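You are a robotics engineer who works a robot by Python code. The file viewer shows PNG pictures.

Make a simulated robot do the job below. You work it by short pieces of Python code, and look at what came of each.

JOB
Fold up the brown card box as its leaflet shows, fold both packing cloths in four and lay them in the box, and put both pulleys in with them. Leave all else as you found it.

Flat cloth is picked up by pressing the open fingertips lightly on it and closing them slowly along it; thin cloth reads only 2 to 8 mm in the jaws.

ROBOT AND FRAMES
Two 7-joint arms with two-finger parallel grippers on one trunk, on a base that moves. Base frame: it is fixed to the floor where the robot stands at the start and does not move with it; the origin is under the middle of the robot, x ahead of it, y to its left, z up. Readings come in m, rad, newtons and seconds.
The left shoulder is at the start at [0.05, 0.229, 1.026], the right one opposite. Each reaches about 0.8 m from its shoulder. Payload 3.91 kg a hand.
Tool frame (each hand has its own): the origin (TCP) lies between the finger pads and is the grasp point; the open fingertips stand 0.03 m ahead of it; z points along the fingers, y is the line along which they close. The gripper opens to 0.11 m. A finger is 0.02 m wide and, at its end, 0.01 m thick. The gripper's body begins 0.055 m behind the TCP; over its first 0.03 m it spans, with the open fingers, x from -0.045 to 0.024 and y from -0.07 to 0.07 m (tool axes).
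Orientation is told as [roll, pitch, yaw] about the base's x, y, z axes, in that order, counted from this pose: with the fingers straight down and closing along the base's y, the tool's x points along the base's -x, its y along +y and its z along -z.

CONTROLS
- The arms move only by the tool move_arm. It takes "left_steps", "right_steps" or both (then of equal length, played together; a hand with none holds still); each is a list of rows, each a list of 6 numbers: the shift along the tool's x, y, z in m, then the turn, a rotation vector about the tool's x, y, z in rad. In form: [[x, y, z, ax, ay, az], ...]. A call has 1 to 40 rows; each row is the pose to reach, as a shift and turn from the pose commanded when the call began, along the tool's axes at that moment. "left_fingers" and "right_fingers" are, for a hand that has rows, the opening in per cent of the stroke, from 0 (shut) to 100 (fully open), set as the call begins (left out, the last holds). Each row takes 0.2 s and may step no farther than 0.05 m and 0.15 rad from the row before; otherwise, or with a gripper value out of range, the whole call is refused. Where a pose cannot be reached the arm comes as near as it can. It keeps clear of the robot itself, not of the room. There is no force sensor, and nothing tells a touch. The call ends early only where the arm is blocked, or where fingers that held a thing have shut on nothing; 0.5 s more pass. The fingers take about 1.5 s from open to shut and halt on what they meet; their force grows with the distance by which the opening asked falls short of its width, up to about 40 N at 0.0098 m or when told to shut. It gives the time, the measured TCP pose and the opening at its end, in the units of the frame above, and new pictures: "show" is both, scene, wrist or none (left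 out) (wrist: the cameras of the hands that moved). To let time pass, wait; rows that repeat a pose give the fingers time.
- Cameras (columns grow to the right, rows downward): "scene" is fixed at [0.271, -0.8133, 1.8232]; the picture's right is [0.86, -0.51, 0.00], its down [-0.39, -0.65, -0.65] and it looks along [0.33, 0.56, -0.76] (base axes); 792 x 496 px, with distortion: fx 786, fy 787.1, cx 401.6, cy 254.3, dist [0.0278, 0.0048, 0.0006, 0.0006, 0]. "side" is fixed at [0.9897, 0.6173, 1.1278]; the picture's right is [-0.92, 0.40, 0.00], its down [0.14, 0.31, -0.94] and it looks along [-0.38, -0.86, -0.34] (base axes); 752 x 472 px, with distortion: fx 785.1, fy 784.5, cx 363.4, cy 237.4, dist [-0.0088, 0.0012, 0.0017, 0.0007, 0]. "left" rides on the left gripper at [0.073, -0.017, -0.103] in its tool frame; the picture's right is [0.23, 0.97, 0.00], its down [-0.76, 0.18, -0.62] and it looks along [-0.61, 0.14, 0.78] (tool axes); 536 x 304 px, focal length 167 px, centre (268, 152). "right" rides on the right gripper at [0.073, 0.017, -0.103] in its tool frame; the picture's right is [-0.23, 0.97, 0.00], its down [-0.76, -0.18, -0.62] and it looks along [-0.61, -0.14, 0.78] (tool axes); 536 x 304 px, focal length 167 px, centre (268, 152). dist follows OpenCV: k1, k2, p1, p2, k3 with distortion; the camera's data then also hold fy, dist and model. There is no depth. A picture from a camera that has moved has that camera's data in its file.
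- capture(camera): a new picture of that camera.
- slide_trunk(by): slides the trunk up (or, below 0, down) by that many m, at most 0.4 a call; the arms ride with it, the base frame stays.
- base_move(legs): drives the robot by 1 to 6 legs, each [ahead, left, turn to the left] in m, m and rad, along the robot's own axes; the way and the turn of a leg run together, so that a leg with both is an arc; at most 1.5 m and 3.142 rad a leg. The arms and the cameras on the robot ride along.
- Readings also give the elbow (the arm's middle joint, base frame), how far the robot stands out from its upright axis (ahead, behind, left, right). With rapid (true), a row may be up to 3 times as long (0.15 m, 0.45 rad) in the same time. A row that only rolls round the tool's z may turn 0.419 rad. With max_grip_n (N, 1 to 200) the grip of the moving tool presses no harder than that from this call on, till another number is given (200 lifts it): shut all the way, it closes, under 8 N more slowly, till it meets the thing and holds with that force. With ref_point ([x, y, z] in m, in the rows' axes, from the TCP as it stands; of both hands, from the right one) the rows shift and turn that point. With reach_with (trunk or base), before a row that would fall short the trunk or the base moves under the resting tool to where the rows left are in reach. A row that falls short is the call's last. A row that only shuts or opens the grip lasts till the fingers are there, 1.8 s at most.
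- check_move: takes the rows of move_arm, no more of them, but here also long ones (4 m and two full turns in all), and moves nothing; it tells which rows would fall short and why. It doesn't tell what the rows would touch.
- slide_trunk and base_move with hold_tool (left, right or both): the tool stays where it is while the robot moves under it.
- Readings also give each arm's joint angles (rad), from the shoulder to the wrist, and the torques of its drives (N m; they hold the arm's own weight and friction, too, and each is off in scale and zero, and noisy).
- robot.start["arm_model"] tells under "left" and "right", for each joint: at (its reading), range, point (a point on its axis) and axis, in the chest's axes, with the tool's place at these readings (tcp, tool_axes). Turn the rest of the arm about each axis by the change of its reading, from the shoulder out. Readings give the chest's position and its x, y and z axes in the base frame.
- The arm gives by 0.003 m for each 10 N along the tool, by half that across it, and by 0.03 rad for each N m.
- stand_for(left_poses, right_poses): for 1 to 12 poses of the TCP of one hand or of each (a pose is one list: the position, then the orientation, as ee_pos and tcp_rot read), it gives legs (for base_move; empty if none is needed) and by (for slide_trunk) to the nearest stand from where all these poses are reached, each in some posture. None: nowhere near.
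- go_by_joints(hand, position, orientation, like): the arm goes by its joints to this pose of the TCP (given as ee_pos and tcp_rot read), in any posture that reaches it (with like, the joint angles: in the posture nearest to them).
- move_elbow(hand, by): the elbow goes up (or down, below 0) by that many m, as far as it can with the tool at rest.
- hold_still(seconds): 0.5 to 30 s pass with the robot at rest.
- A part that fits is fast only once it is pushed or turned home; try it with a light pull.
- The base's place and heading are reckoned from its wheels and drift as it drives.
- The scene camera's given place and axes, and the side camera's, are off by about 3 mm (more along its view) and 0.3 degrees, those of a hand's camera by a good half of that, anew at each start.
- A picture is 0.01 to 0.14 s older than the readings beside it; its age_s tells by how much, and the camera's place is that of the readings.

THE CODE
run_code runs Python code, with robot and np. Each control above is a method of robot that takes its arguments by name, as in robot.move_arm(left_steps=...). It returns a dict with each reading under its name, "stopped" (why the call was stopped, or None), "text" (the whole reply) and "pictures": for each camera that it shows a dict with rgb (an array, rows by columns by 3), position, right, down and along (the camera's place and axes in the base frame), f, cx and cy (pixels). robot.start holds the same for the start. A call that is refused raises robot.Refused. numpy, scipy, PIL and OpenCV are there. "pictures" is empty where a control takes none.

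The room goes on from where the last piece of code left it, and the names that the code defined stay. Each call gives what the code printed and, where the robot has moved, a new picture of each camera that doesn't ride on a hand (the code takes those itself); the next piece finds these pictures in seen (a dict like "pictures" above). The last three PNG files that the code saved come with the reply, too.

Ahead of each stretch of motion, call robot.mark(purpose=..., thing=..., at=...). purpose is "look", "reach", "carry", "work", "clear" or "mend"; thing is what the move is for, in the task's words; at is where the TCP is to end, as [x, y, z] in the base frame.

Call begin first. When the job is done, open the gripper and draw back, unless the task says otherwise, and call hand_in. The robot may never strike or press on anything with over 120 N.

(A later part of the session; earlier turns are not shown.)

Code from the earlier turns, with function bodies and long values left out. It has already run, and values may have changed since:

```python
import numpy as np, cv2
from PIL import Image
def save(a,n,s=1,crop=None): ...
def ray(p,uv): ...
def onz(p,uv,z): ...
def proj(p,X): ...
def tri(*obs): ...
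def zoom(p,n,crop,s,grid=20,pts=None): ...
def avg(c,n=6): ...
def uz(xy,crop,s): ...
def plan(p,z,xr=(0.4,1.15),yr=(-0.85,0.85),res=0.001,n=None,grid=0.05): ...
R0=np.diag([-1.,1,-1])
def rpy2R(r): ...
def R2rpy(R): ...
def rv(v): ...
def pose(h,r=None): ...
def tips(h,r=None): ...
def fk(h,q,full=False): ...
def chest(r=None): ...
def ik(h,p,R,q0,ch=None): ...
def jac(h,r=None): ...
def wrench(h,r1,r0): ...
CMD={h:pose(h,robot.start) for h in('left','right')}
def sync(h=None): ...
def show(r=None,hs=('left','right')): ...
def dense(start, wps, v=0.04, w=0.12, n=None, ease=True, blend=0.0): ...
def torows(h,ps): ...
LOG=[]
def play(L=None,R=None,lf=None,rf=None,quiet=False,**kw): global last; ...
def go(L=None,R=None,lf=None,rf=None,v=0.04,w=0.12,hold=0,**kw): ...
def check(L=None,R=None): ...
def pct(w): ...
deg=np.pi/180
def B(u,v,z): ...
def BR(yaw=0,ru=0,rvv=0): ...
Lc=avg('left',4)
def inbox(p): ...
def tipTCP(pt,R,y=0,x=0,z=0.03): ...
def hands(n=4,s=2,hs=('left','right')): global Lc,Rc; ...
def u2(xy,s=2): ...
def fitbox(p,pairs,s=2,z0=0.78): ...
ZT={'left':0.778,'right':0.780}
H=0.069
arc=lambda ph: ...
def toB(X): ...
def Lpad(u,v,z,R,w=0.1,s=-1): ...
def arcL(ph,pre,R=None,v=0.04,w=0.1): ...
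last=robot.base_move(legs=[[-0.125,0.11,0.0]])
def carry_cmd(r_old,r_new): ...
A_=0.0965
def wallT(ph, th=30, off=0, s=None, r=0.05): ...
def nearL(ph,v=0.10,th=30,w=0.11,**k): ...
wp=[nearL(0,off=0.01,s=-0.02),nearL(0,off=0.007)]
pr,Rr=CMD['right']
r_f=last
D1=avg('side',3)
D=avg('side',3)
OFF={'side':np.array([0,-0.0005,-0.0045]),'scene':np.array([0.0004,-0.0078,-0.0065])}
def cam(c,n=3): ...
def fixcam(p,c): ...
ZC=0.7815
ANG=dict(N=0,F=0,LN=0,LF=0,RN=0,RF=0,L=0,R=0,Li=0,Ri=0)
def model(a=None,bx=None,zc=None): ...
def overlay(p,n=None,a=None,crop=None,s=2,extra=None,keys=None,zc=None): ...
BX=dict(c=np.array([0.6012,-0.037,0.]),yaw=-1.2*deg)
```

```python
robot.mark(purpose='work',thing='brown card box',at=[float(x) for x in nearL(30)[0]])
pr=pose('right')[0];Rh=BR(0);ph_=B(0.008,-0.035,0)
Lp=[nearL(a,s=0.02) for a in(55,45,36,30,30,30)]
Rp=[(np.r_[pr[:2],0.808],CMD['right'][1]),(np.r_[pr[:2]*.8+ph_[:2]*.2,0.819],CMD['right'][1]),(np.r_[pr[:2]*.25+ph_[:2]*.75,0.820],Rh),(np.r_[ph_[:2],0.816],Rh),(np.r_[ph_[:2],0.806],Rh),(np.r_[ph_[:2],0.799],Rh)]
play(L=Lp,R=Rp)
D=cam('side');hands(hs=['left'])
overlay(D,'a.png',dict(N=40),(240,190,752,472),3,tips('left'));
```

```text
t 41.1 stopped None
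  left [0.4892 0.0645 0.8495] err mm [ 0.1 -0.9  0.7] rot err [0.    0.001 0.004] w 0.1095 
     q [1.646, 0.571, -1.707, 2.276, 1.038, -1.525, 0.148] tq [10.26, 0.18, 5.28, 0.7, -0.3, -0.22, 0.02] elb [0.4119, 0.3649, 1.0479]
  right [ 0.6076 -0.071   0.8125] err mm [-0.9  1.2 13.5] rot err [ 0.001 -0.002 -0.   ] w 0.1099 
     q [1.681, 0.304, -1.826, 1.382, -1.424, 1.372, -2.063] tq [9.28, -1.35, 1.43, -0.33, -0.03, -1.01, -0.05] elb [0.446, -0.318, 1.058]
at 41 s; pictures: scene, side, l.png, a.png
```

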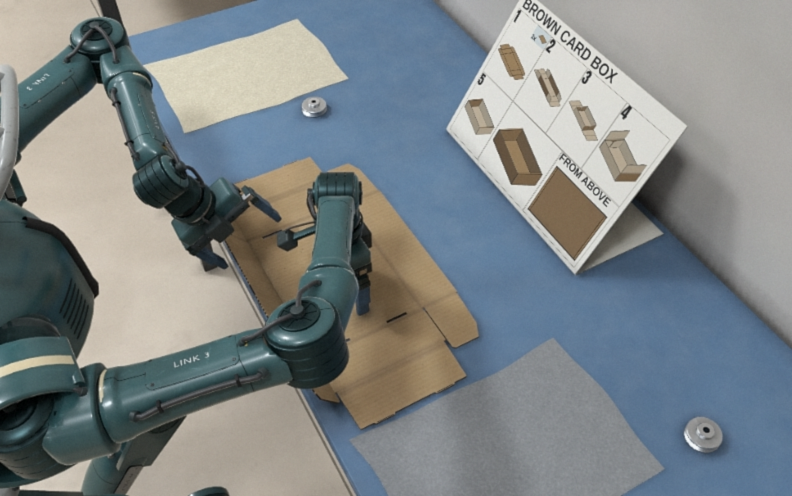

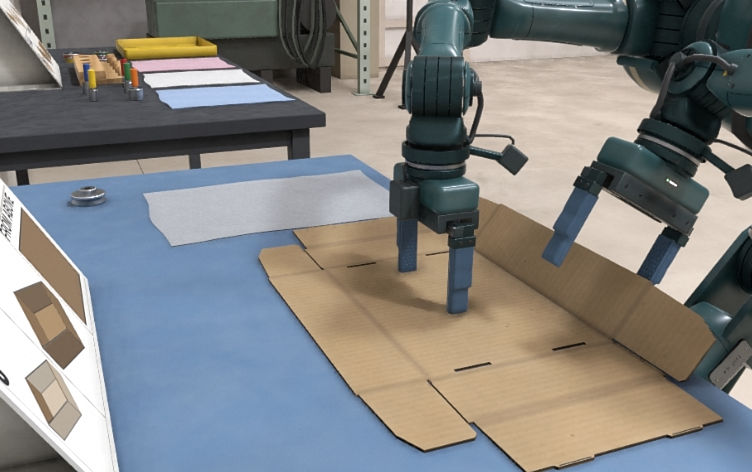

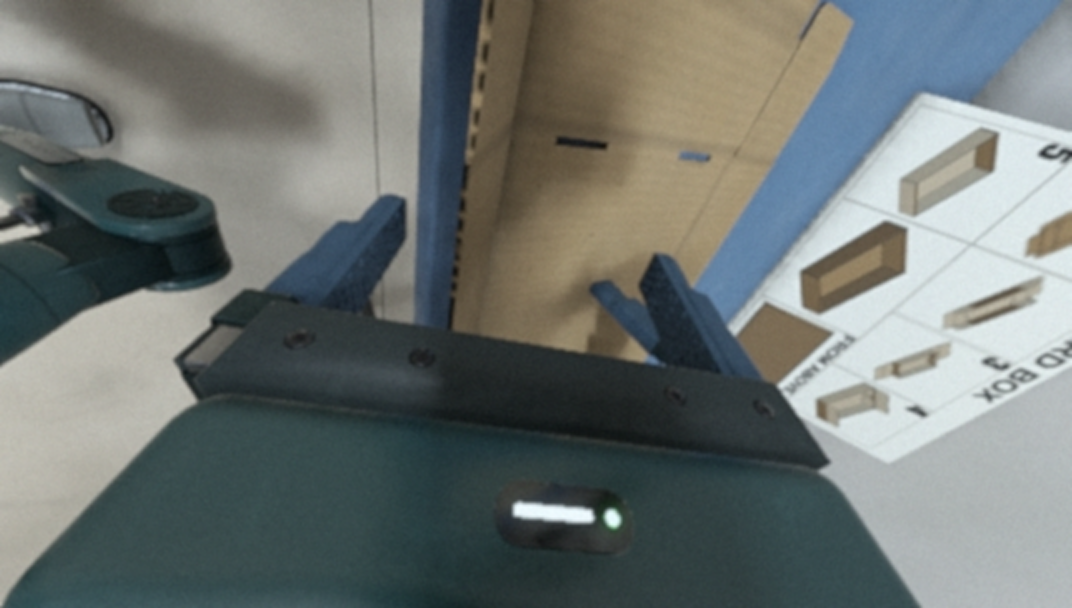

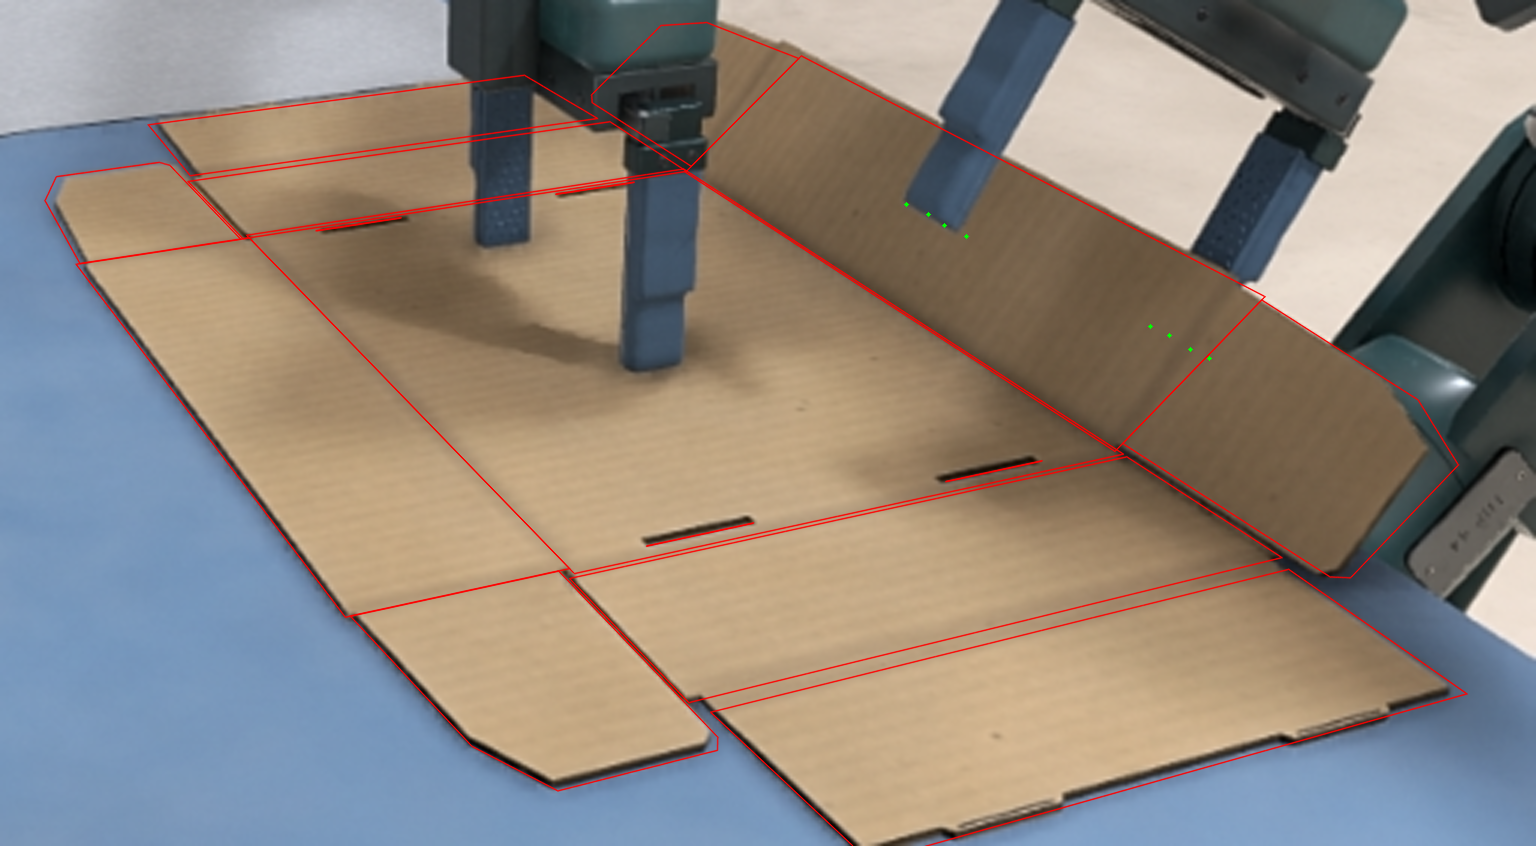

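```python
robot.mark(purpose='work',thing='brown card box',at=[float(x) for x in nearL(155)[0]])
play(L=[nearL(a) for a in(42,58,76,94,112,128,142,152,156)])
print(wrench('left',last,r_f))
D1=cam('side');L1=avg('left',3)
overlay(D1,'a.png',dict(N=150),(400,190,752,420),3,tips('left'))
play(L=[nearL(a) for a in(146,128,108,88,70,60)])
D=cam('side');hands(hs=['left'])
overlay(D,'b.png',dict(N=85),(400,190,752,420),3,tips('left'));
```

```text
t 43.3 stopped None
  left [0.5831 0.0634 0.8628] err mm [-1.5  0.   8.6] rot err [ 0.002  0.019 -0.001] w 0.1095 
     q [1.662, 0.536, -1.676, 1.93, 1.124, -1.4, -0.148] tq [7.26, -0.41, 2.31, -1.06, -0.81, 0.75, 0.19] elb [0.4169, 0.355, 1.051]
(array([  9.6,  -3.7, -11.5]), array([-3.26, -0.28, -3.05, -1.97, -0.46,  1.  ,  0.21]))
t 45.9 stopped None
  left [0.5144 0.0645 0.8763] err mm [ 1.  -0.4  0.9] rot err [-0.    -0.001  0.004] w 0.1095 
     q [1.712, 0.574, -1.665, 2.194, 1.133, -1.506, 0.056] tq [10.41, -0.26, 5.19, 0.36, -0.32, -0.16, 0.02] elb [0.41, 0.3659, 1.064]
at 46 s; pictures: scene, side, a.png, l.png, b.png
```

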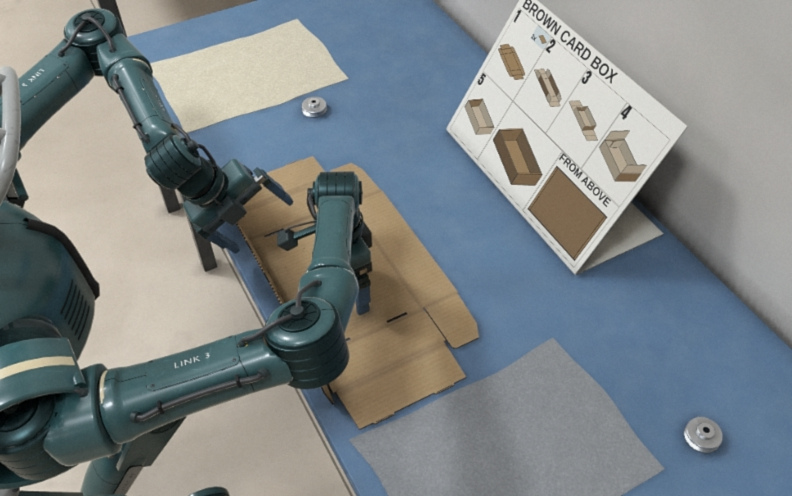

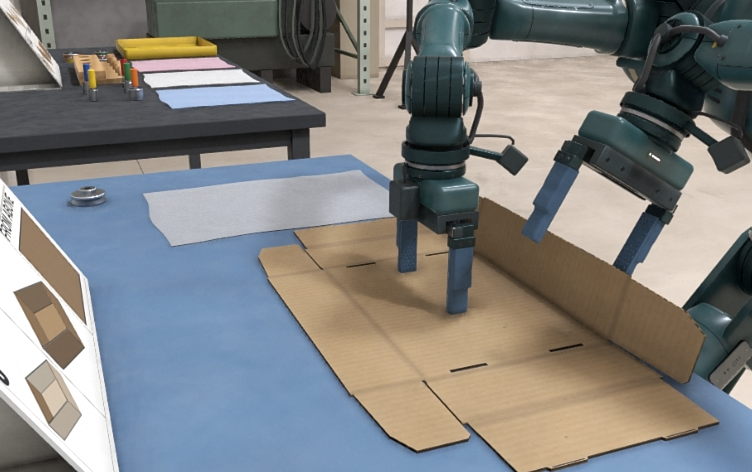

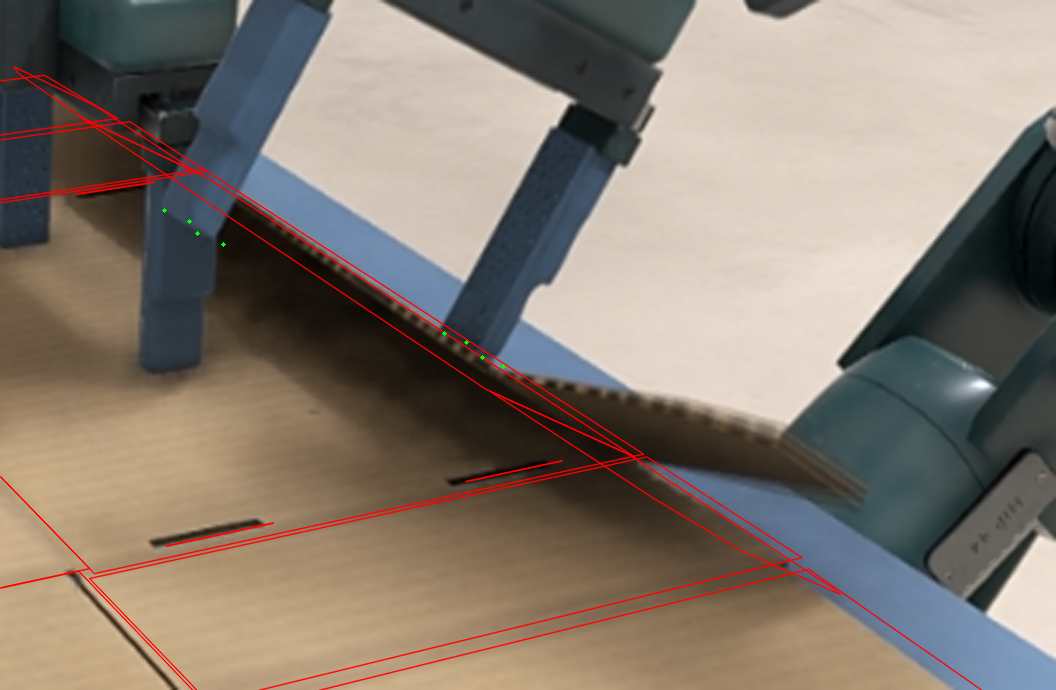

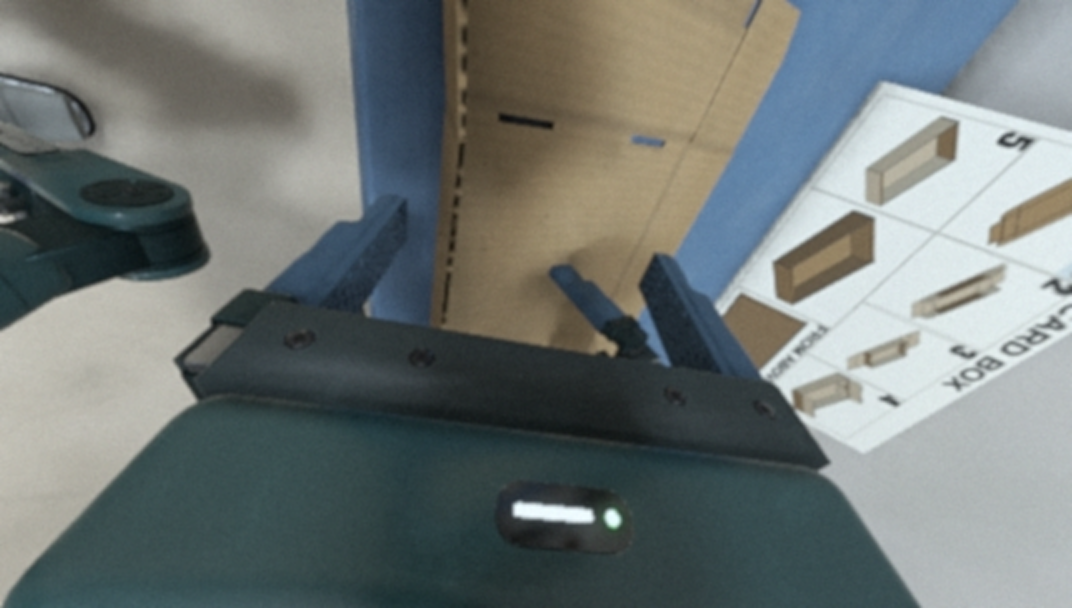

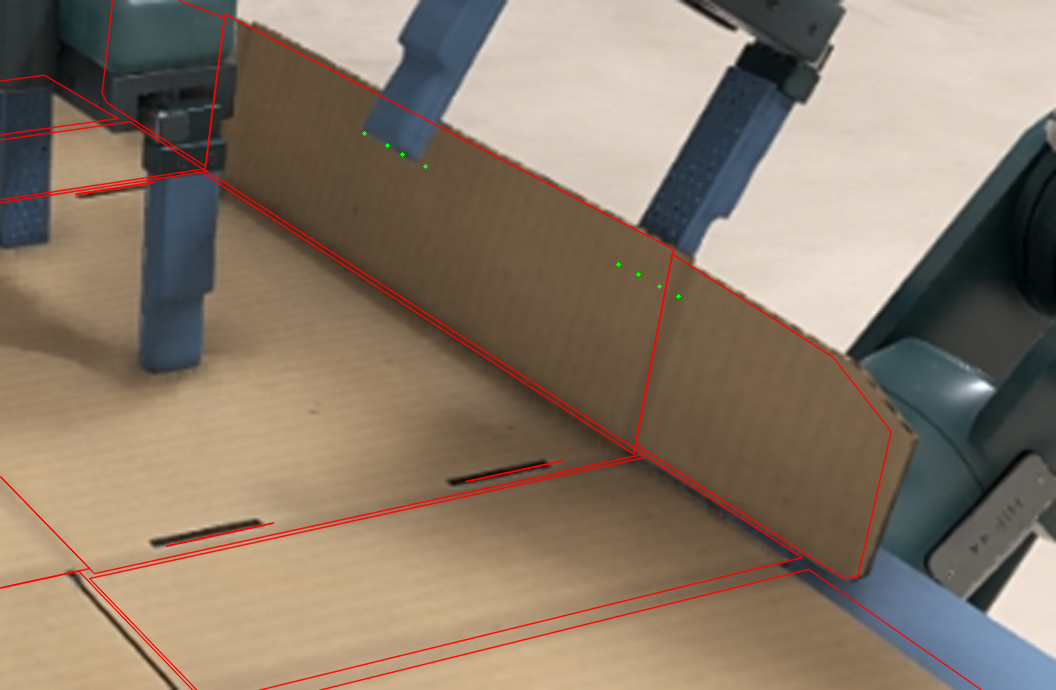

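```python
x=fitbox(Lc,[((-.07,.133),(499,118)),((-.034,.133),(552,125)),((.034,.133),(632,138)),((.07,.133),(664,143)),((.099,.136),(690,143)),((.147,.23),(800,10))])
for q in[(349,2),(357,120),(364,205)]:print(onz(Lc,u2(q),0.7755).round(4))
BX=dict(c=np.array([0.6035,-0.037,0.]),yaw=-2.2*deg)
overlay(Lc,'a.png',dict(N=76,LN=-10),(130,0,430,200),4,zc=0.778)
overlay(D,'b.png',dict(N=76,LN=-10),(240,190,752,472),3)
def handle(c,yaw,ph,th,lift=0,r=0.048,v=0):
    Q=rv([0,0,yaw]);f=ph*deg
    p=np.array(c)+Q@np.array([-A_-r*np.cos(f),v,0])+[0,0,0.7815+r*np.sin(f)+lift]
    return p,Q@rv([0,-th*deg,0])@rv([0,0,-90*deg])@R0
q=np.array(last['right_joint angles'])
q[6]+=1.5
for t in np.linspace(0,1,7):
    c=BX['c']*(1-t)+np.array([0.545,-0.02,0])*t
    p,R=handle(c,BX['yaw']-t*np.pi,72,18,0.008);q,e,er=ik('right',p,R,q);print(p.round(3),q.round(2),round(e,4))
```

```text
[ 0.6055 -0.0365  0.7757] yaw -1.6 res [-0.2 -0.4  0.4  0.4 -0.1  0.1  0.4  0.2 -0.1  0.1 -0.3 -0.3]
[0.4717 0.1309 0.7755]
[0.4701 0.0902 0.7755]
[0.4691 0.0495 0.7755]
[ 0.492 -0.033  0.835] [ 1.77  0.32 -1.8   2.01 -1.78  1.39  0.19] 0.0
[0.5   0.025 0.835] [ 1.75  0.04 -1.78  1.72 -1.67  1.54  0.67] 0.0
[0.532 0.067 0.835] [ 1.7  -0.17 -1.76  1.28 -1.57  1.66  0.96] 0.0
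[0.579 0.083 0.835] [ 1.63 -0.36 -1.76  0.74 -1.51  1.76  1.13] 0.0
[0.624 0.069 0.835] [ 1.55 -0.38 -1.57  0.46 -1.64  1.81  1.4 ] 0.013
[0.653 0.029 0.835] [ 1.56 -0.38 -1.57  0.21 -1.55  1.81  1.69] 0.014
[ 0.656 -0.024  0.835] [ 1.54 -0.26 -1.51  0.21 -1.48  1.83  2.1 ] 0.0
at 46 s; pictures: a.png, b.png
```

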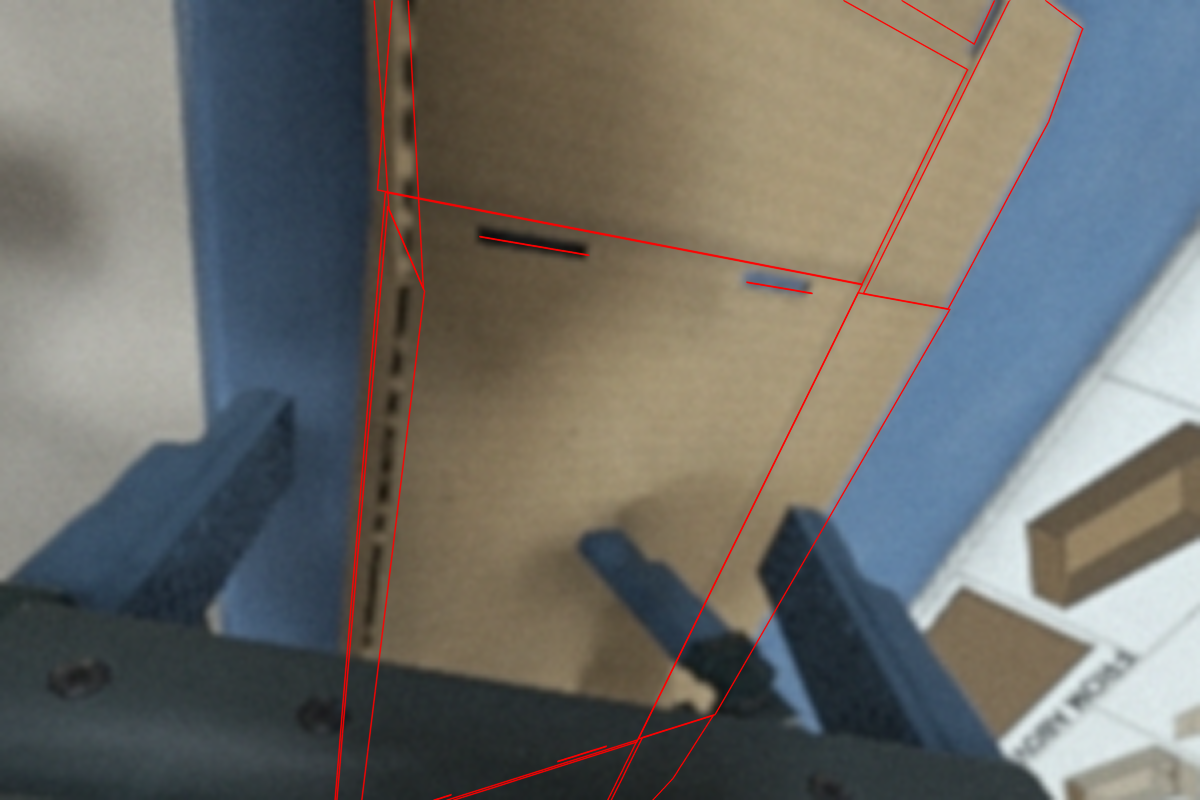

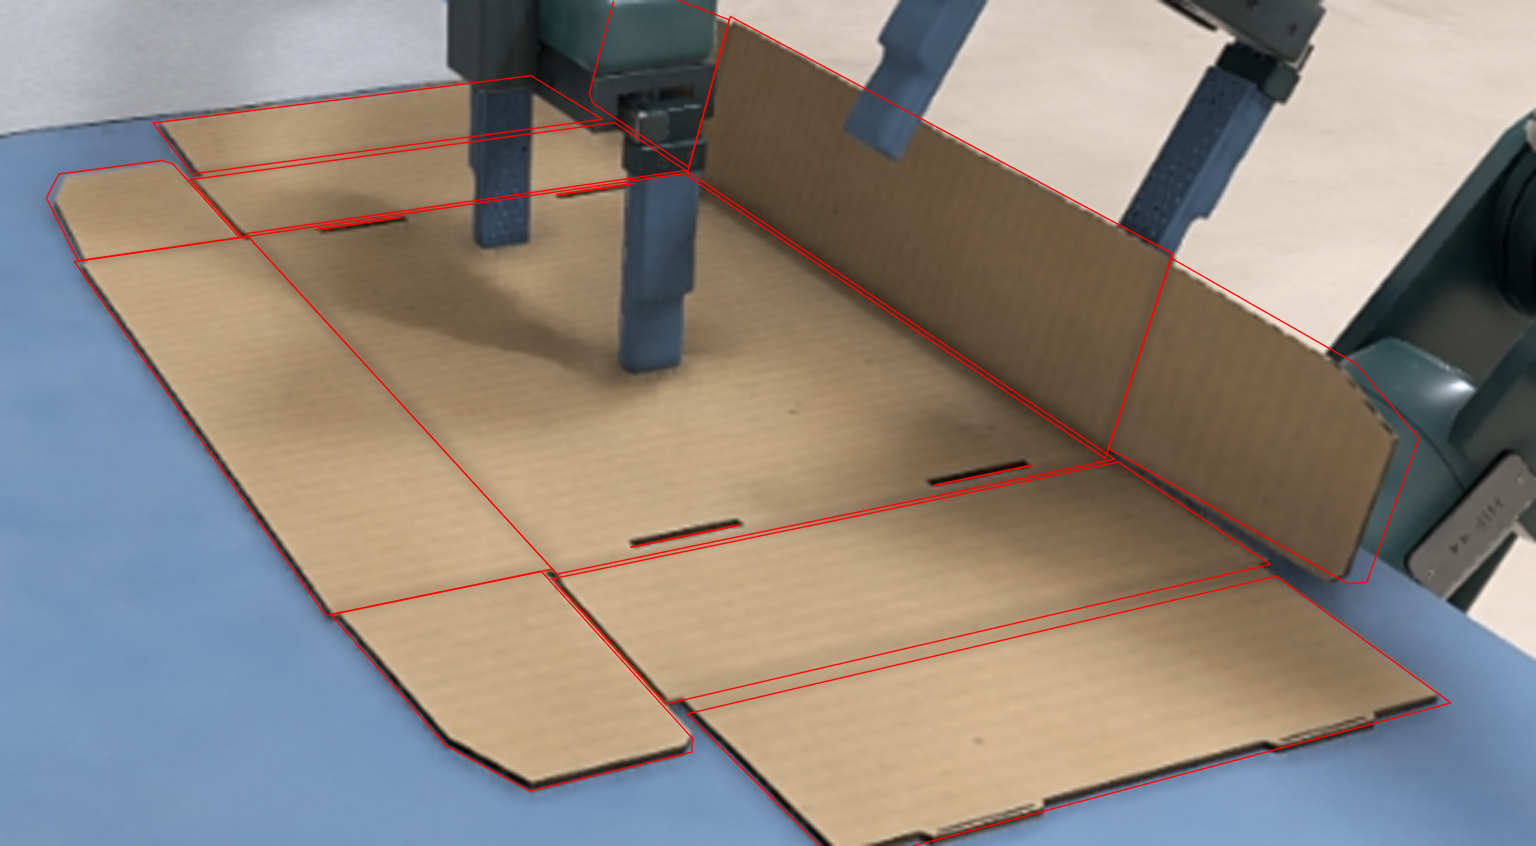

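```python
BX=dict(c=np.array([0.6035,-0.037,0.]),yaw=-2.0*deg)
pH,RH=handle(BX['c']-[0.002,0,0],BX['yaw'],76,12)
zt=RH[:,2]
pr,Rr=CMD['right'];pl,Rl=CMD['left']
Rmid=rv([0,0,-45*deg])@Rr
wr=[(np.r_[pr[:2],0.85],rv([0,0,-8*deg])@Rr),(np.array([0.55,-0.055,0.90]),Rmid),(pH-zt*0.065,RH),(pH,RH)]
wl=[(pl+[-0.015,0.05,0.05],Rl),(np.array([0.45,0.27,0.935]),BR(-90,0,-22))]
Lp=dense(CMD['left'],wl,0.035,0.12);Rp=dense(CMD['right'],wr,0.035,0.125)
print(len(Lp),len(Rp));check(Lp+[Lp[-1]]*(len(Rp)-len(Lp)),Rp)
robot.mark(purpose='reach',thing='brown card box',at=[float(x) for x in pH])
play(Lp,Rp[:3]+Rp[3:],rf=pct(0.045))
hands(hs=['right'])
```

```text
9 19
every row is in reach
t 50.1 stopped None
  left [0.4506 0.2693 0.9353] err mm [ 0.6 -0.7  0.3] rot err [-0.    -0.004  0.004] w 0.1095 
     q [1.847, 1.393, -1.51, 2.405, 1.529, -1.541, -0.593] tq [6.06, -1.46, 4.63, -0.99, -0.3, 0.12, -0.02] elb [0.2119, 0.5141, 1.051]
  right [ 0.4931 -0.0319  0.8334] err mm [-0.4  1.3  5.3] rot err [ 0.004  0.001 -0.001] w 0.0455 
     q [1.939, 0.271, -1.977, 1.948, -1.555, 1.183, 0.115] tq [12.87, 0.53, 3.78, -1.98, -0.2, -0.04, -0.07] elb [0.432, -0.309, 1.1308]
at 50 s; pictures: scene, side, r.png
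```

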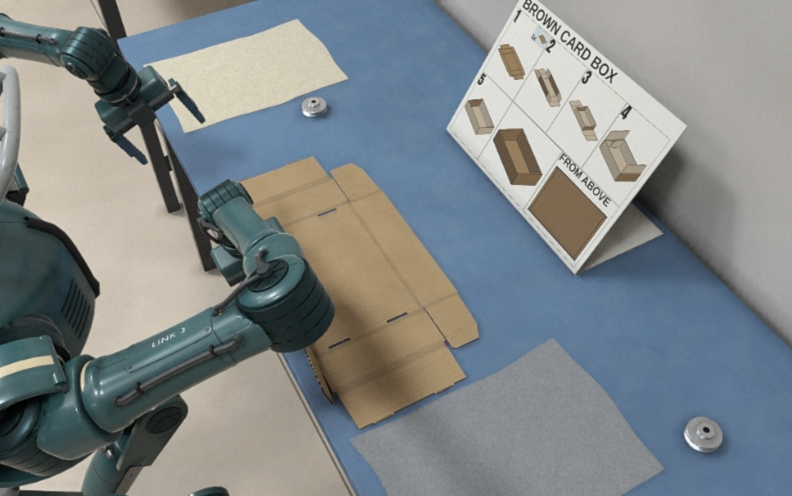

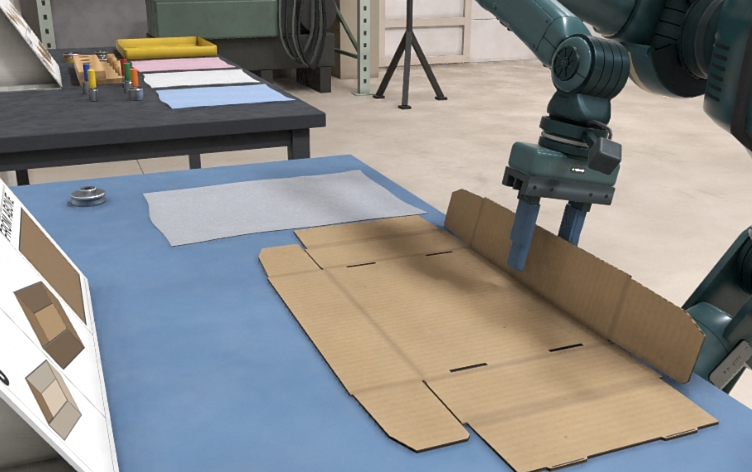

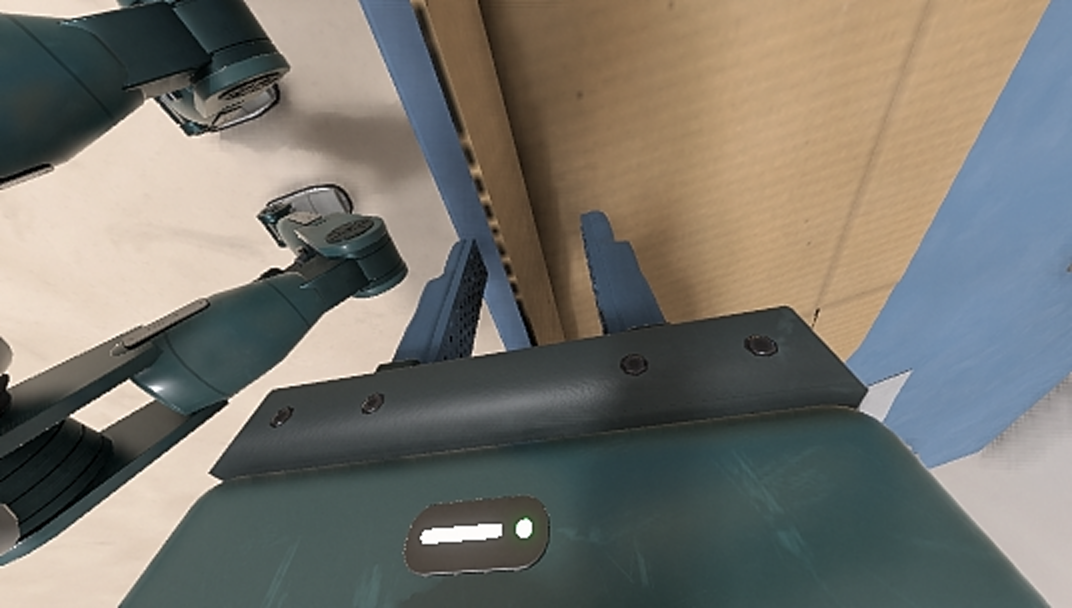

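```python
sync('right')
robot.mark(purpose='reach',thing='brown card box',at=[float(x) for x in pH])
play(R=[(pH,RH)]*2,rf=0.5)
c0=BX['c']-[0.002,0,0];y0=BX['yaw'];c1=np.array([0.538,-0.03,0]);y1=-1.85*deg-np.pi
def turn(t):
    s=t
    c=c0+(c1-c0)*np.clip((t-0.3)/0.7,0,1)+np.array([0,1,0])*(0.02*np.sin(np.pi*np.clip(t/0.35,0,1))-0.05*np.sin(np.pi*np.clip((t-0.3)/0.6,0,1)))
    lift=0.012*min(1,t/0.04,(1-t)/0.03+0.02)
    th=12-4*min(1,t*2)
    return handle(c,y0+(y1-y0)*s,90-th-2*(1-min(1,t*2)),th,lift)
n=30;ww=np.minimum(1,np.minimum(np.arange(n)+1,n-np.arange(n))/4);ts=np.cumsum(ww)/ww.sum()
Rp=[turn(t) for t in ts];check(None,Rp)
hands(hs=['right'])
```

```text
t 51.1 stopped None
  right [ 0.4937 -0.0322  0.8282] err mm [0.2 1.  0.1] rot err [-0.007 -0.    -0.001] w 0.0022 
     q [1.932, 0.262, -1.986, 1.943, -1.564, 1.185, 0.119] tq [13.23, 0.31, 3.37, -0.97, -0.08, -0.05, 0.02] elb [0.4338, -0.307, 1.129]
every row is in reach
at 51 s; pictures: scene, side, r.png
```

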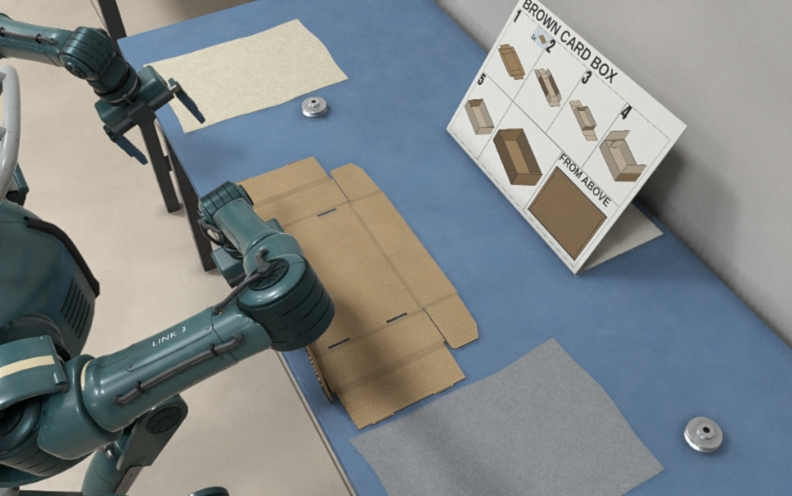

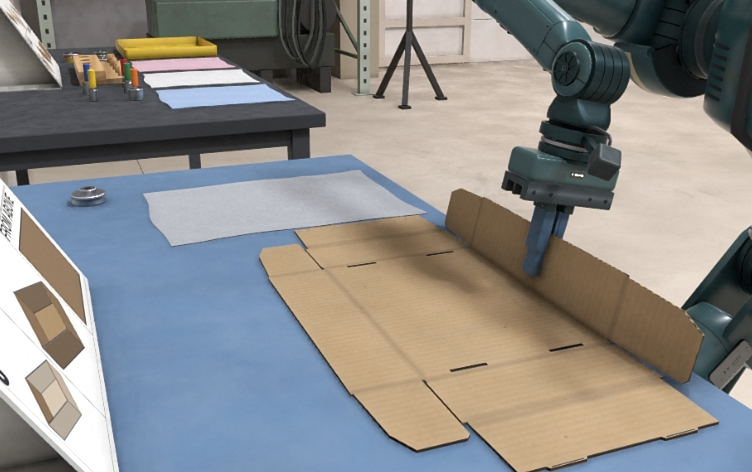

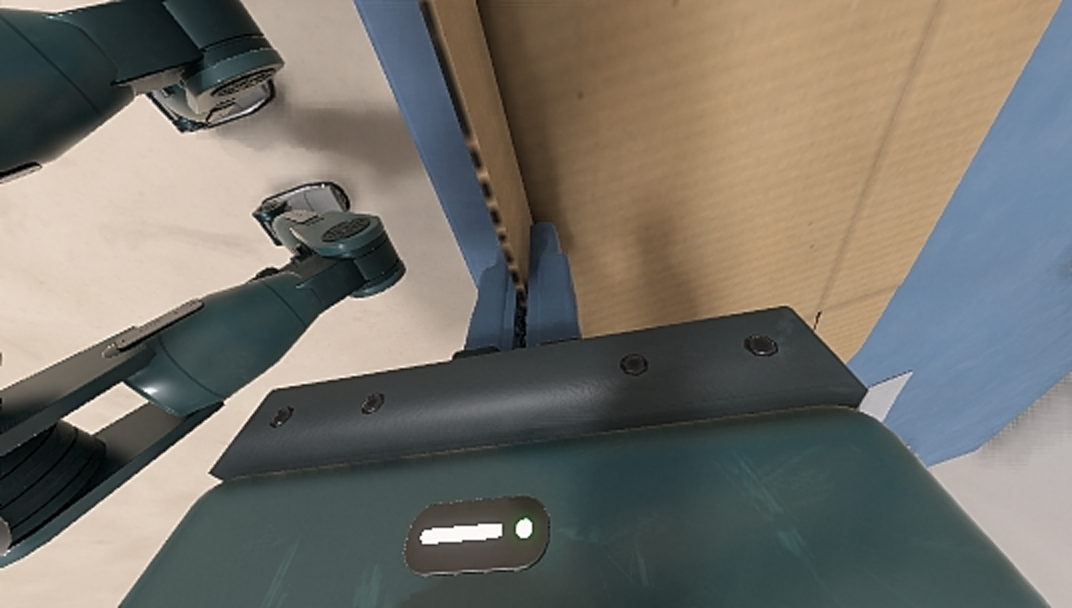

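```python
robot.mark(purpose='carry',thing='brown card box',at=[float(x) for x in Rp[-1][0]])
def easeT(a,b,n,k=3):
    ww=np.minimum(1,np.minimum(np.arange(n)+1,n-np.arange(n))/k);return a+(b-a)*np.cumsum(ww)/ww.sum()
play(R=[turn(t) for t in easeT(0,0.5,15)])
hands(hs=['right'])
```

```text
t 54.6 stopped None
  right [0.5875 0.0245 0.8408] err mm [ 0.7 -0.3 -0.2] rot err [-0.001 -0.002 -0.005] w 0.0019 
     q [1.843, -0.077, -1.998, 1.155, -1.187, 1.422, 1.168] tq [15.89, 0.66, 3.33, -2.8, -0.02, 0.33, -0.05] elb [0.4439, -0.2022, 1.1032]
at 55 s; pictures: scene, side, r.png
```

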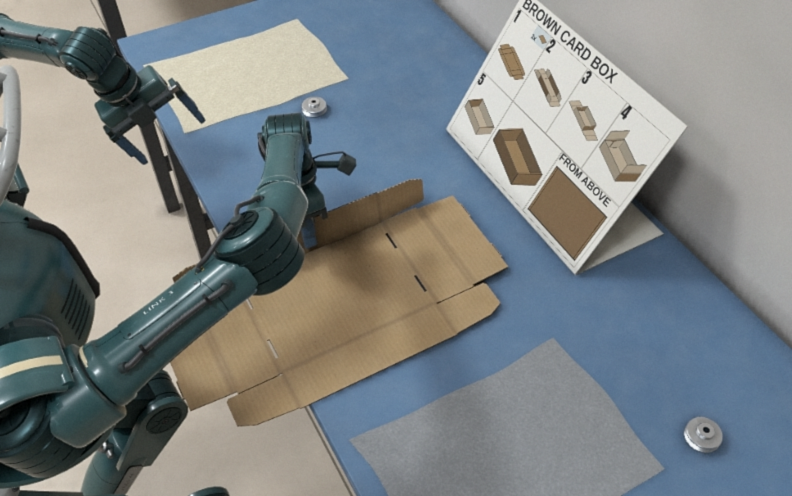

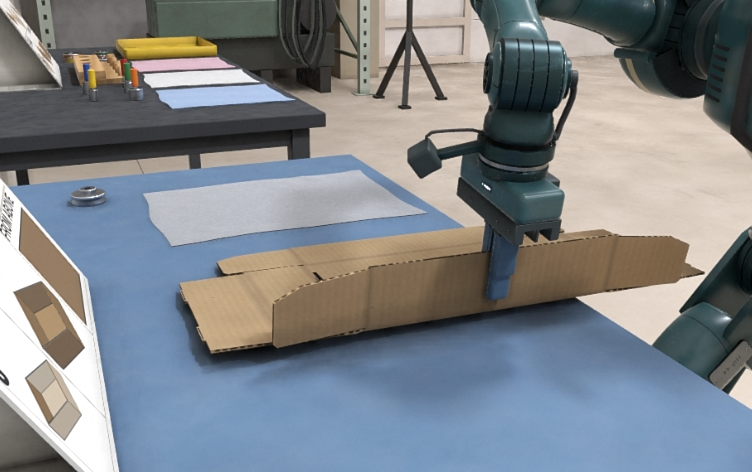

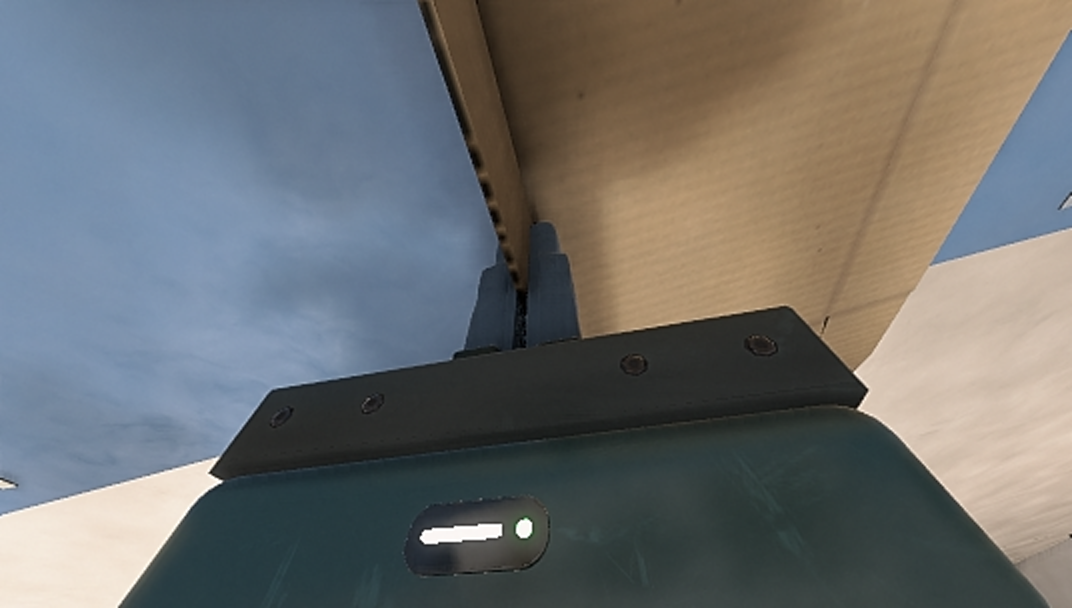

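```python
Rp=[]
for t in easeT(0.5,1,15):
    p,R=turn(t);Rp.append((p+[0,0.012*(t-0.5)/0.5,0],R))
check(None,Rp)
play(R=Rp)
D=cam('side');S=cam('scene');hands(hs=['right'])
BX=dict(c=np.array([0.538,-0.018,0.]),yaw=-1.85*deg)
overlay(D,'a.png',dict(F=80),(200,150,752,472),3);overlay(S,'b.png',dict(F=80),(160,120,480,440),3);
```

```text
every row is in reach
t 57.9 stopped None
  right [ 0.6404 -0.0209  0.8294] err mm [-0.7  0.4  0.1] rot err [-0.    -0.001  0.001] w 0.0022 
     q [1.772, -0.017, -2.068, 0.892, -0.983, 1.422, 2.388] tq [17.61, 0.2, 2.1, -2.25, -0.14, 0.1, 0.07] elb [0.451, -0.2211, 1.0811]
at 58 s; pictures: scene, side, r.png, a.png, b.png
```

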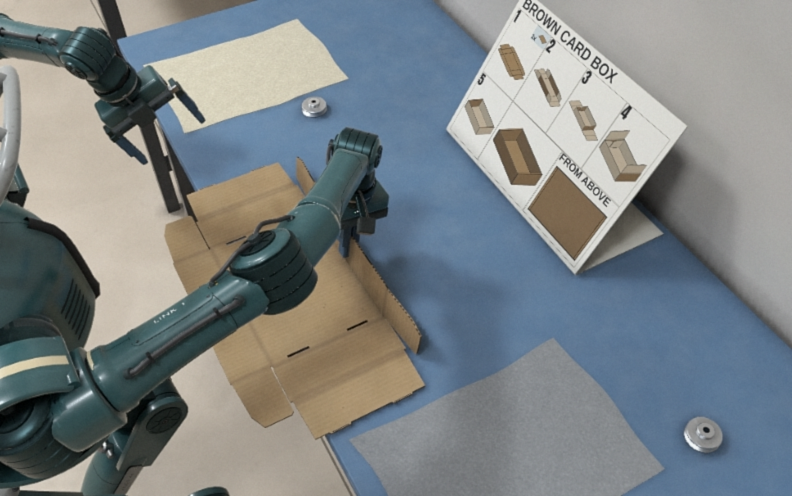

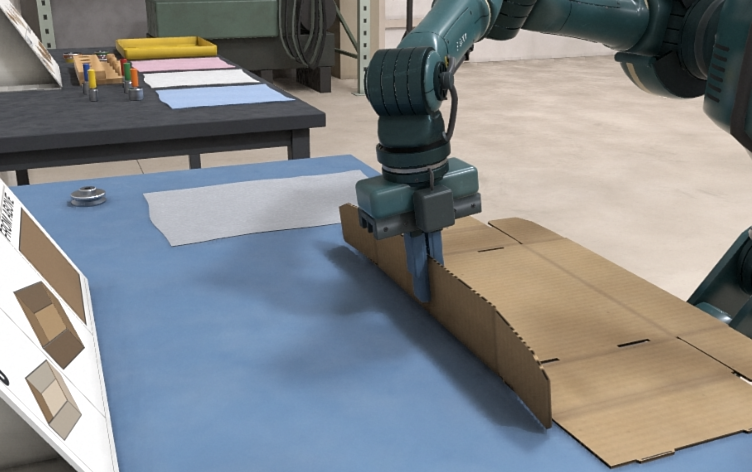

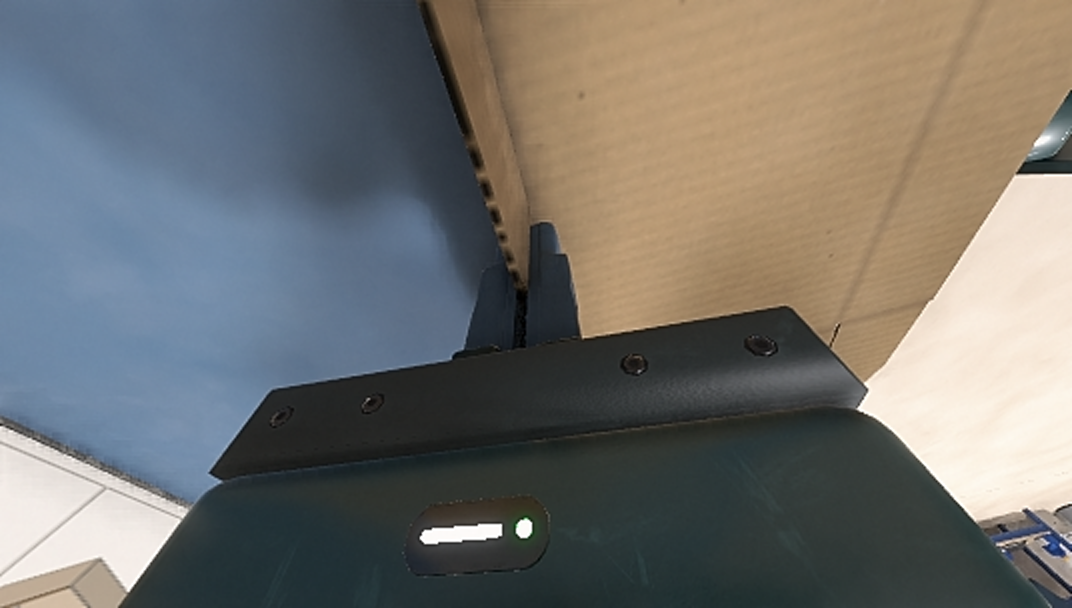

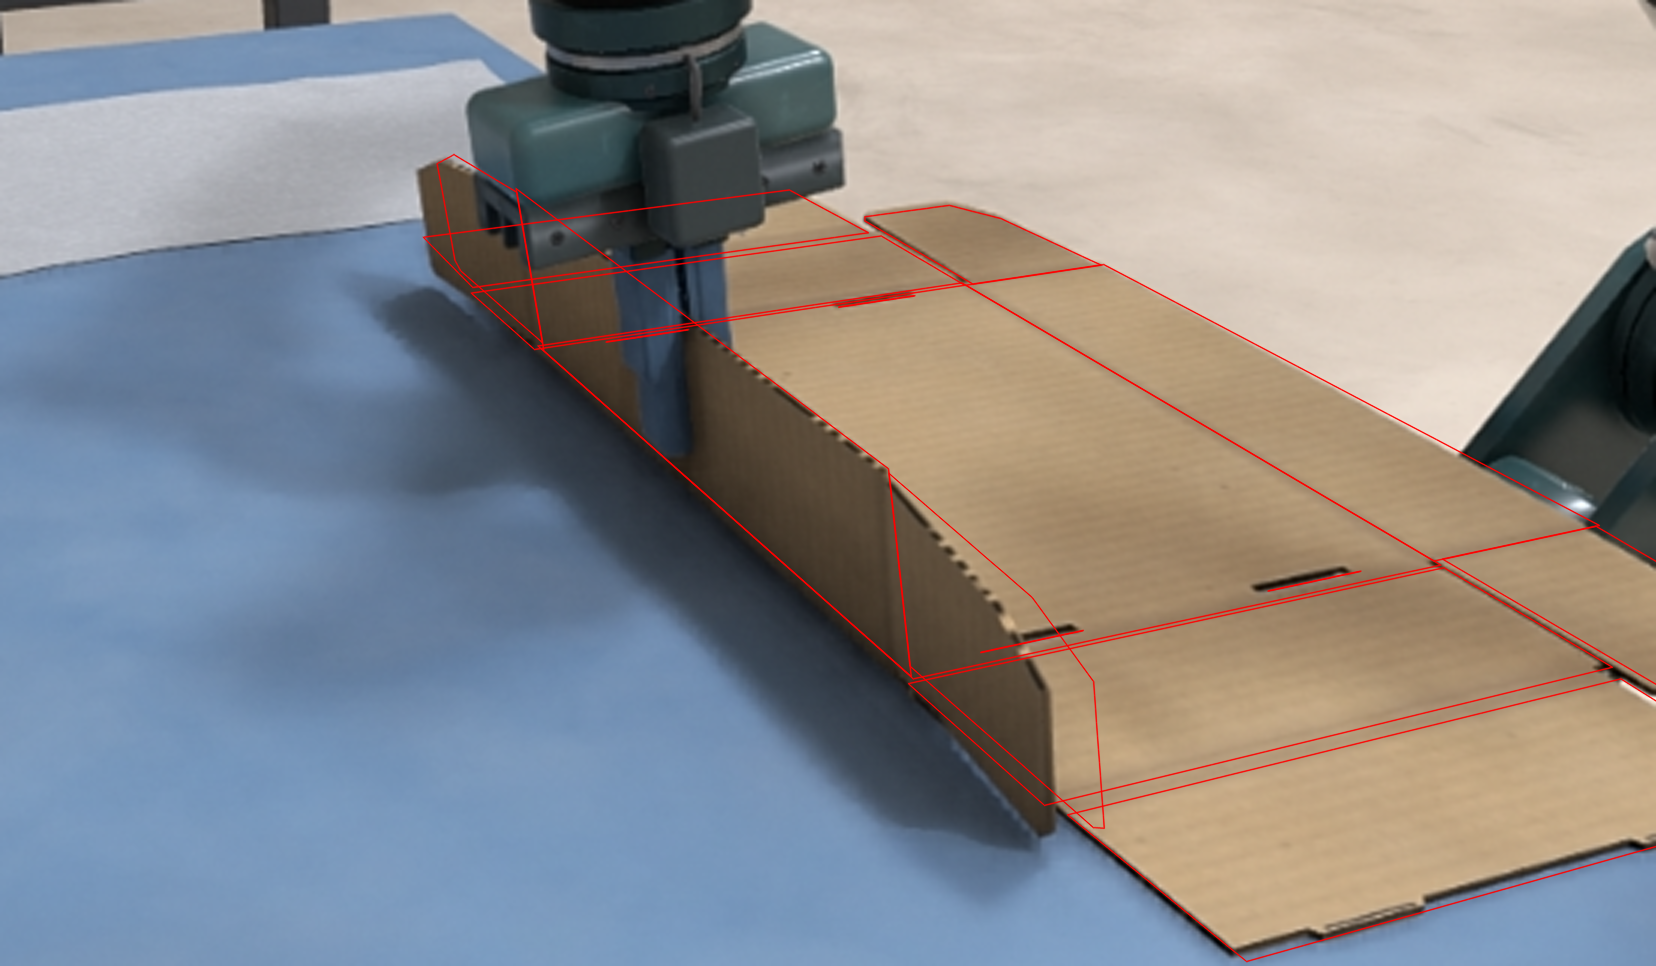

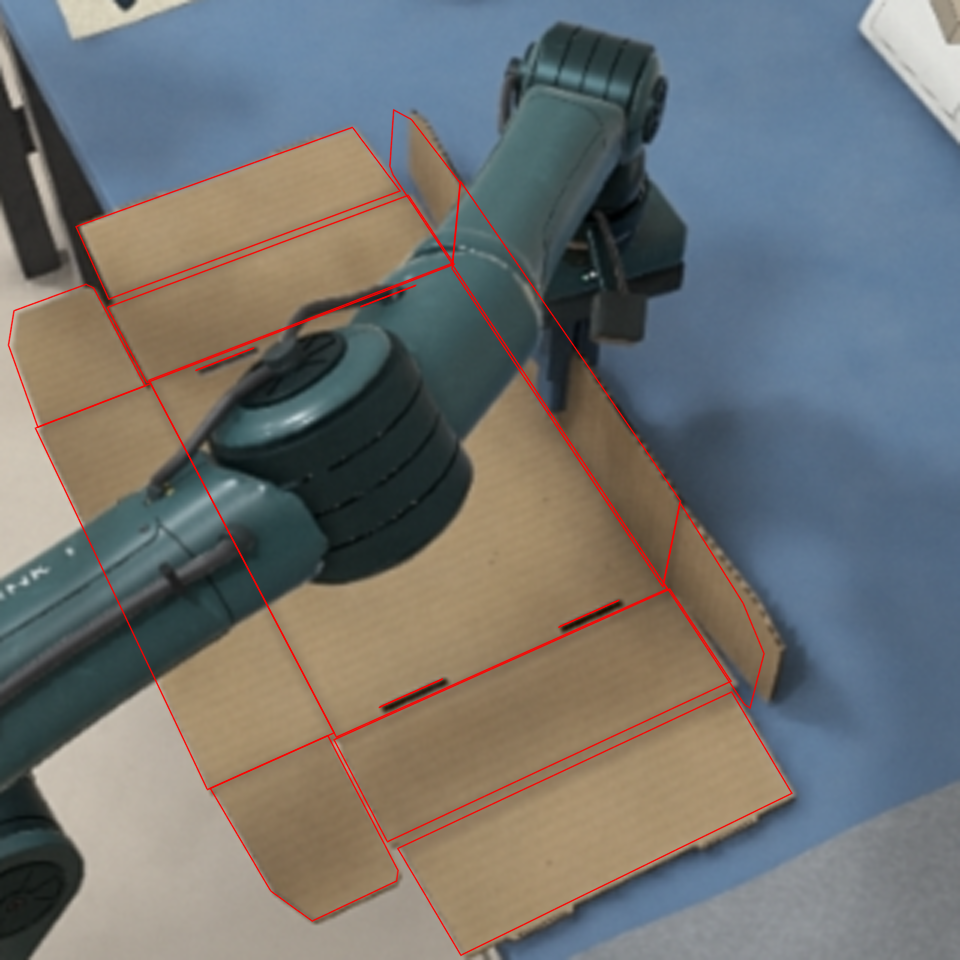

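```python
BX=dict(c=np.array([0.5385,-0.0185,0.]),yaw=-1.9*deg)
pr,Rr=CMD['right'];Rh=BR(90)
wr=[(pr+[0,0,0.004],Rr),(pr-Rr[:,2]*0.062,Rr),(B(0.035,-0.02,0.885),Rh),(B(0.025,-0.02,0.83),Rh)]
Rp=dense(CMD['right'],wr,0.03,0.12);Rp=[CMD['right']]+Rp+[(B(0.025,-0.02,z),Rh) for z in(0.816,0.806,0.799)]
TH=26
wl=[nearL(0,th=TH,off=0.012,s=-0.05),nearL(0,th=TH,off=0.01,s=-0.015),nearL(0,th=TH,off=0.007)]
Lp=dense(CMD['left'],wl,0.04,0.12,n=len(Rp));check(Lp,Rp)
robot.mark(purpose='reach',thing='brown card box',at=[float(x) for x in wl[-1][0]])
play(Lp,Rp,rf=pct(0.07));r_f=last
hands()
overlay(Lc,'a.png',dict(F=76),None,2,zc=0.778);
```

```text
left hand would fall short: row 3, 4, 5, 6, 7, 8, 9, 10, 11, 12 (row 3: joint 4 at its end (1 is at the shoulder); short by 0.009 m and 0.0 rad; another posture of the arm reaches the last pose; with reach_with the robot looks for a place from which the rows are in reach)
t 59.5 stopped None
  left [0.4333 0.2223 0.9194] err mm [ 12.5 136.8 123.1] rot err [0.006 0.054 0.003] w 0.1095 
     q [1.812, 1.258, -1.513, 2.512, 1.47, -1.545, -0.353] tq [6.84, -0.63, 4.29, -0.66, -0.3, 0.04, -0.08] elb [0.251, 0.502, 1.0571]
  right [ 0.6468 -0.0216  0.8716] err mm [84.  17.7 72.6] rot err [-0.     0.143  0.001] w 0.0696 
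     q [1.824, -0.035, -2.039, 0.824, -0.958, 1.517, 2.356] tq [16.99, 0.14, 2.62, -3.04, 0.07, 0.13, -0.06] elb [0.4469, -0.2152, 1.0971]
at 60 s; pictures: scene, side, l.png, r.png, a.png
```

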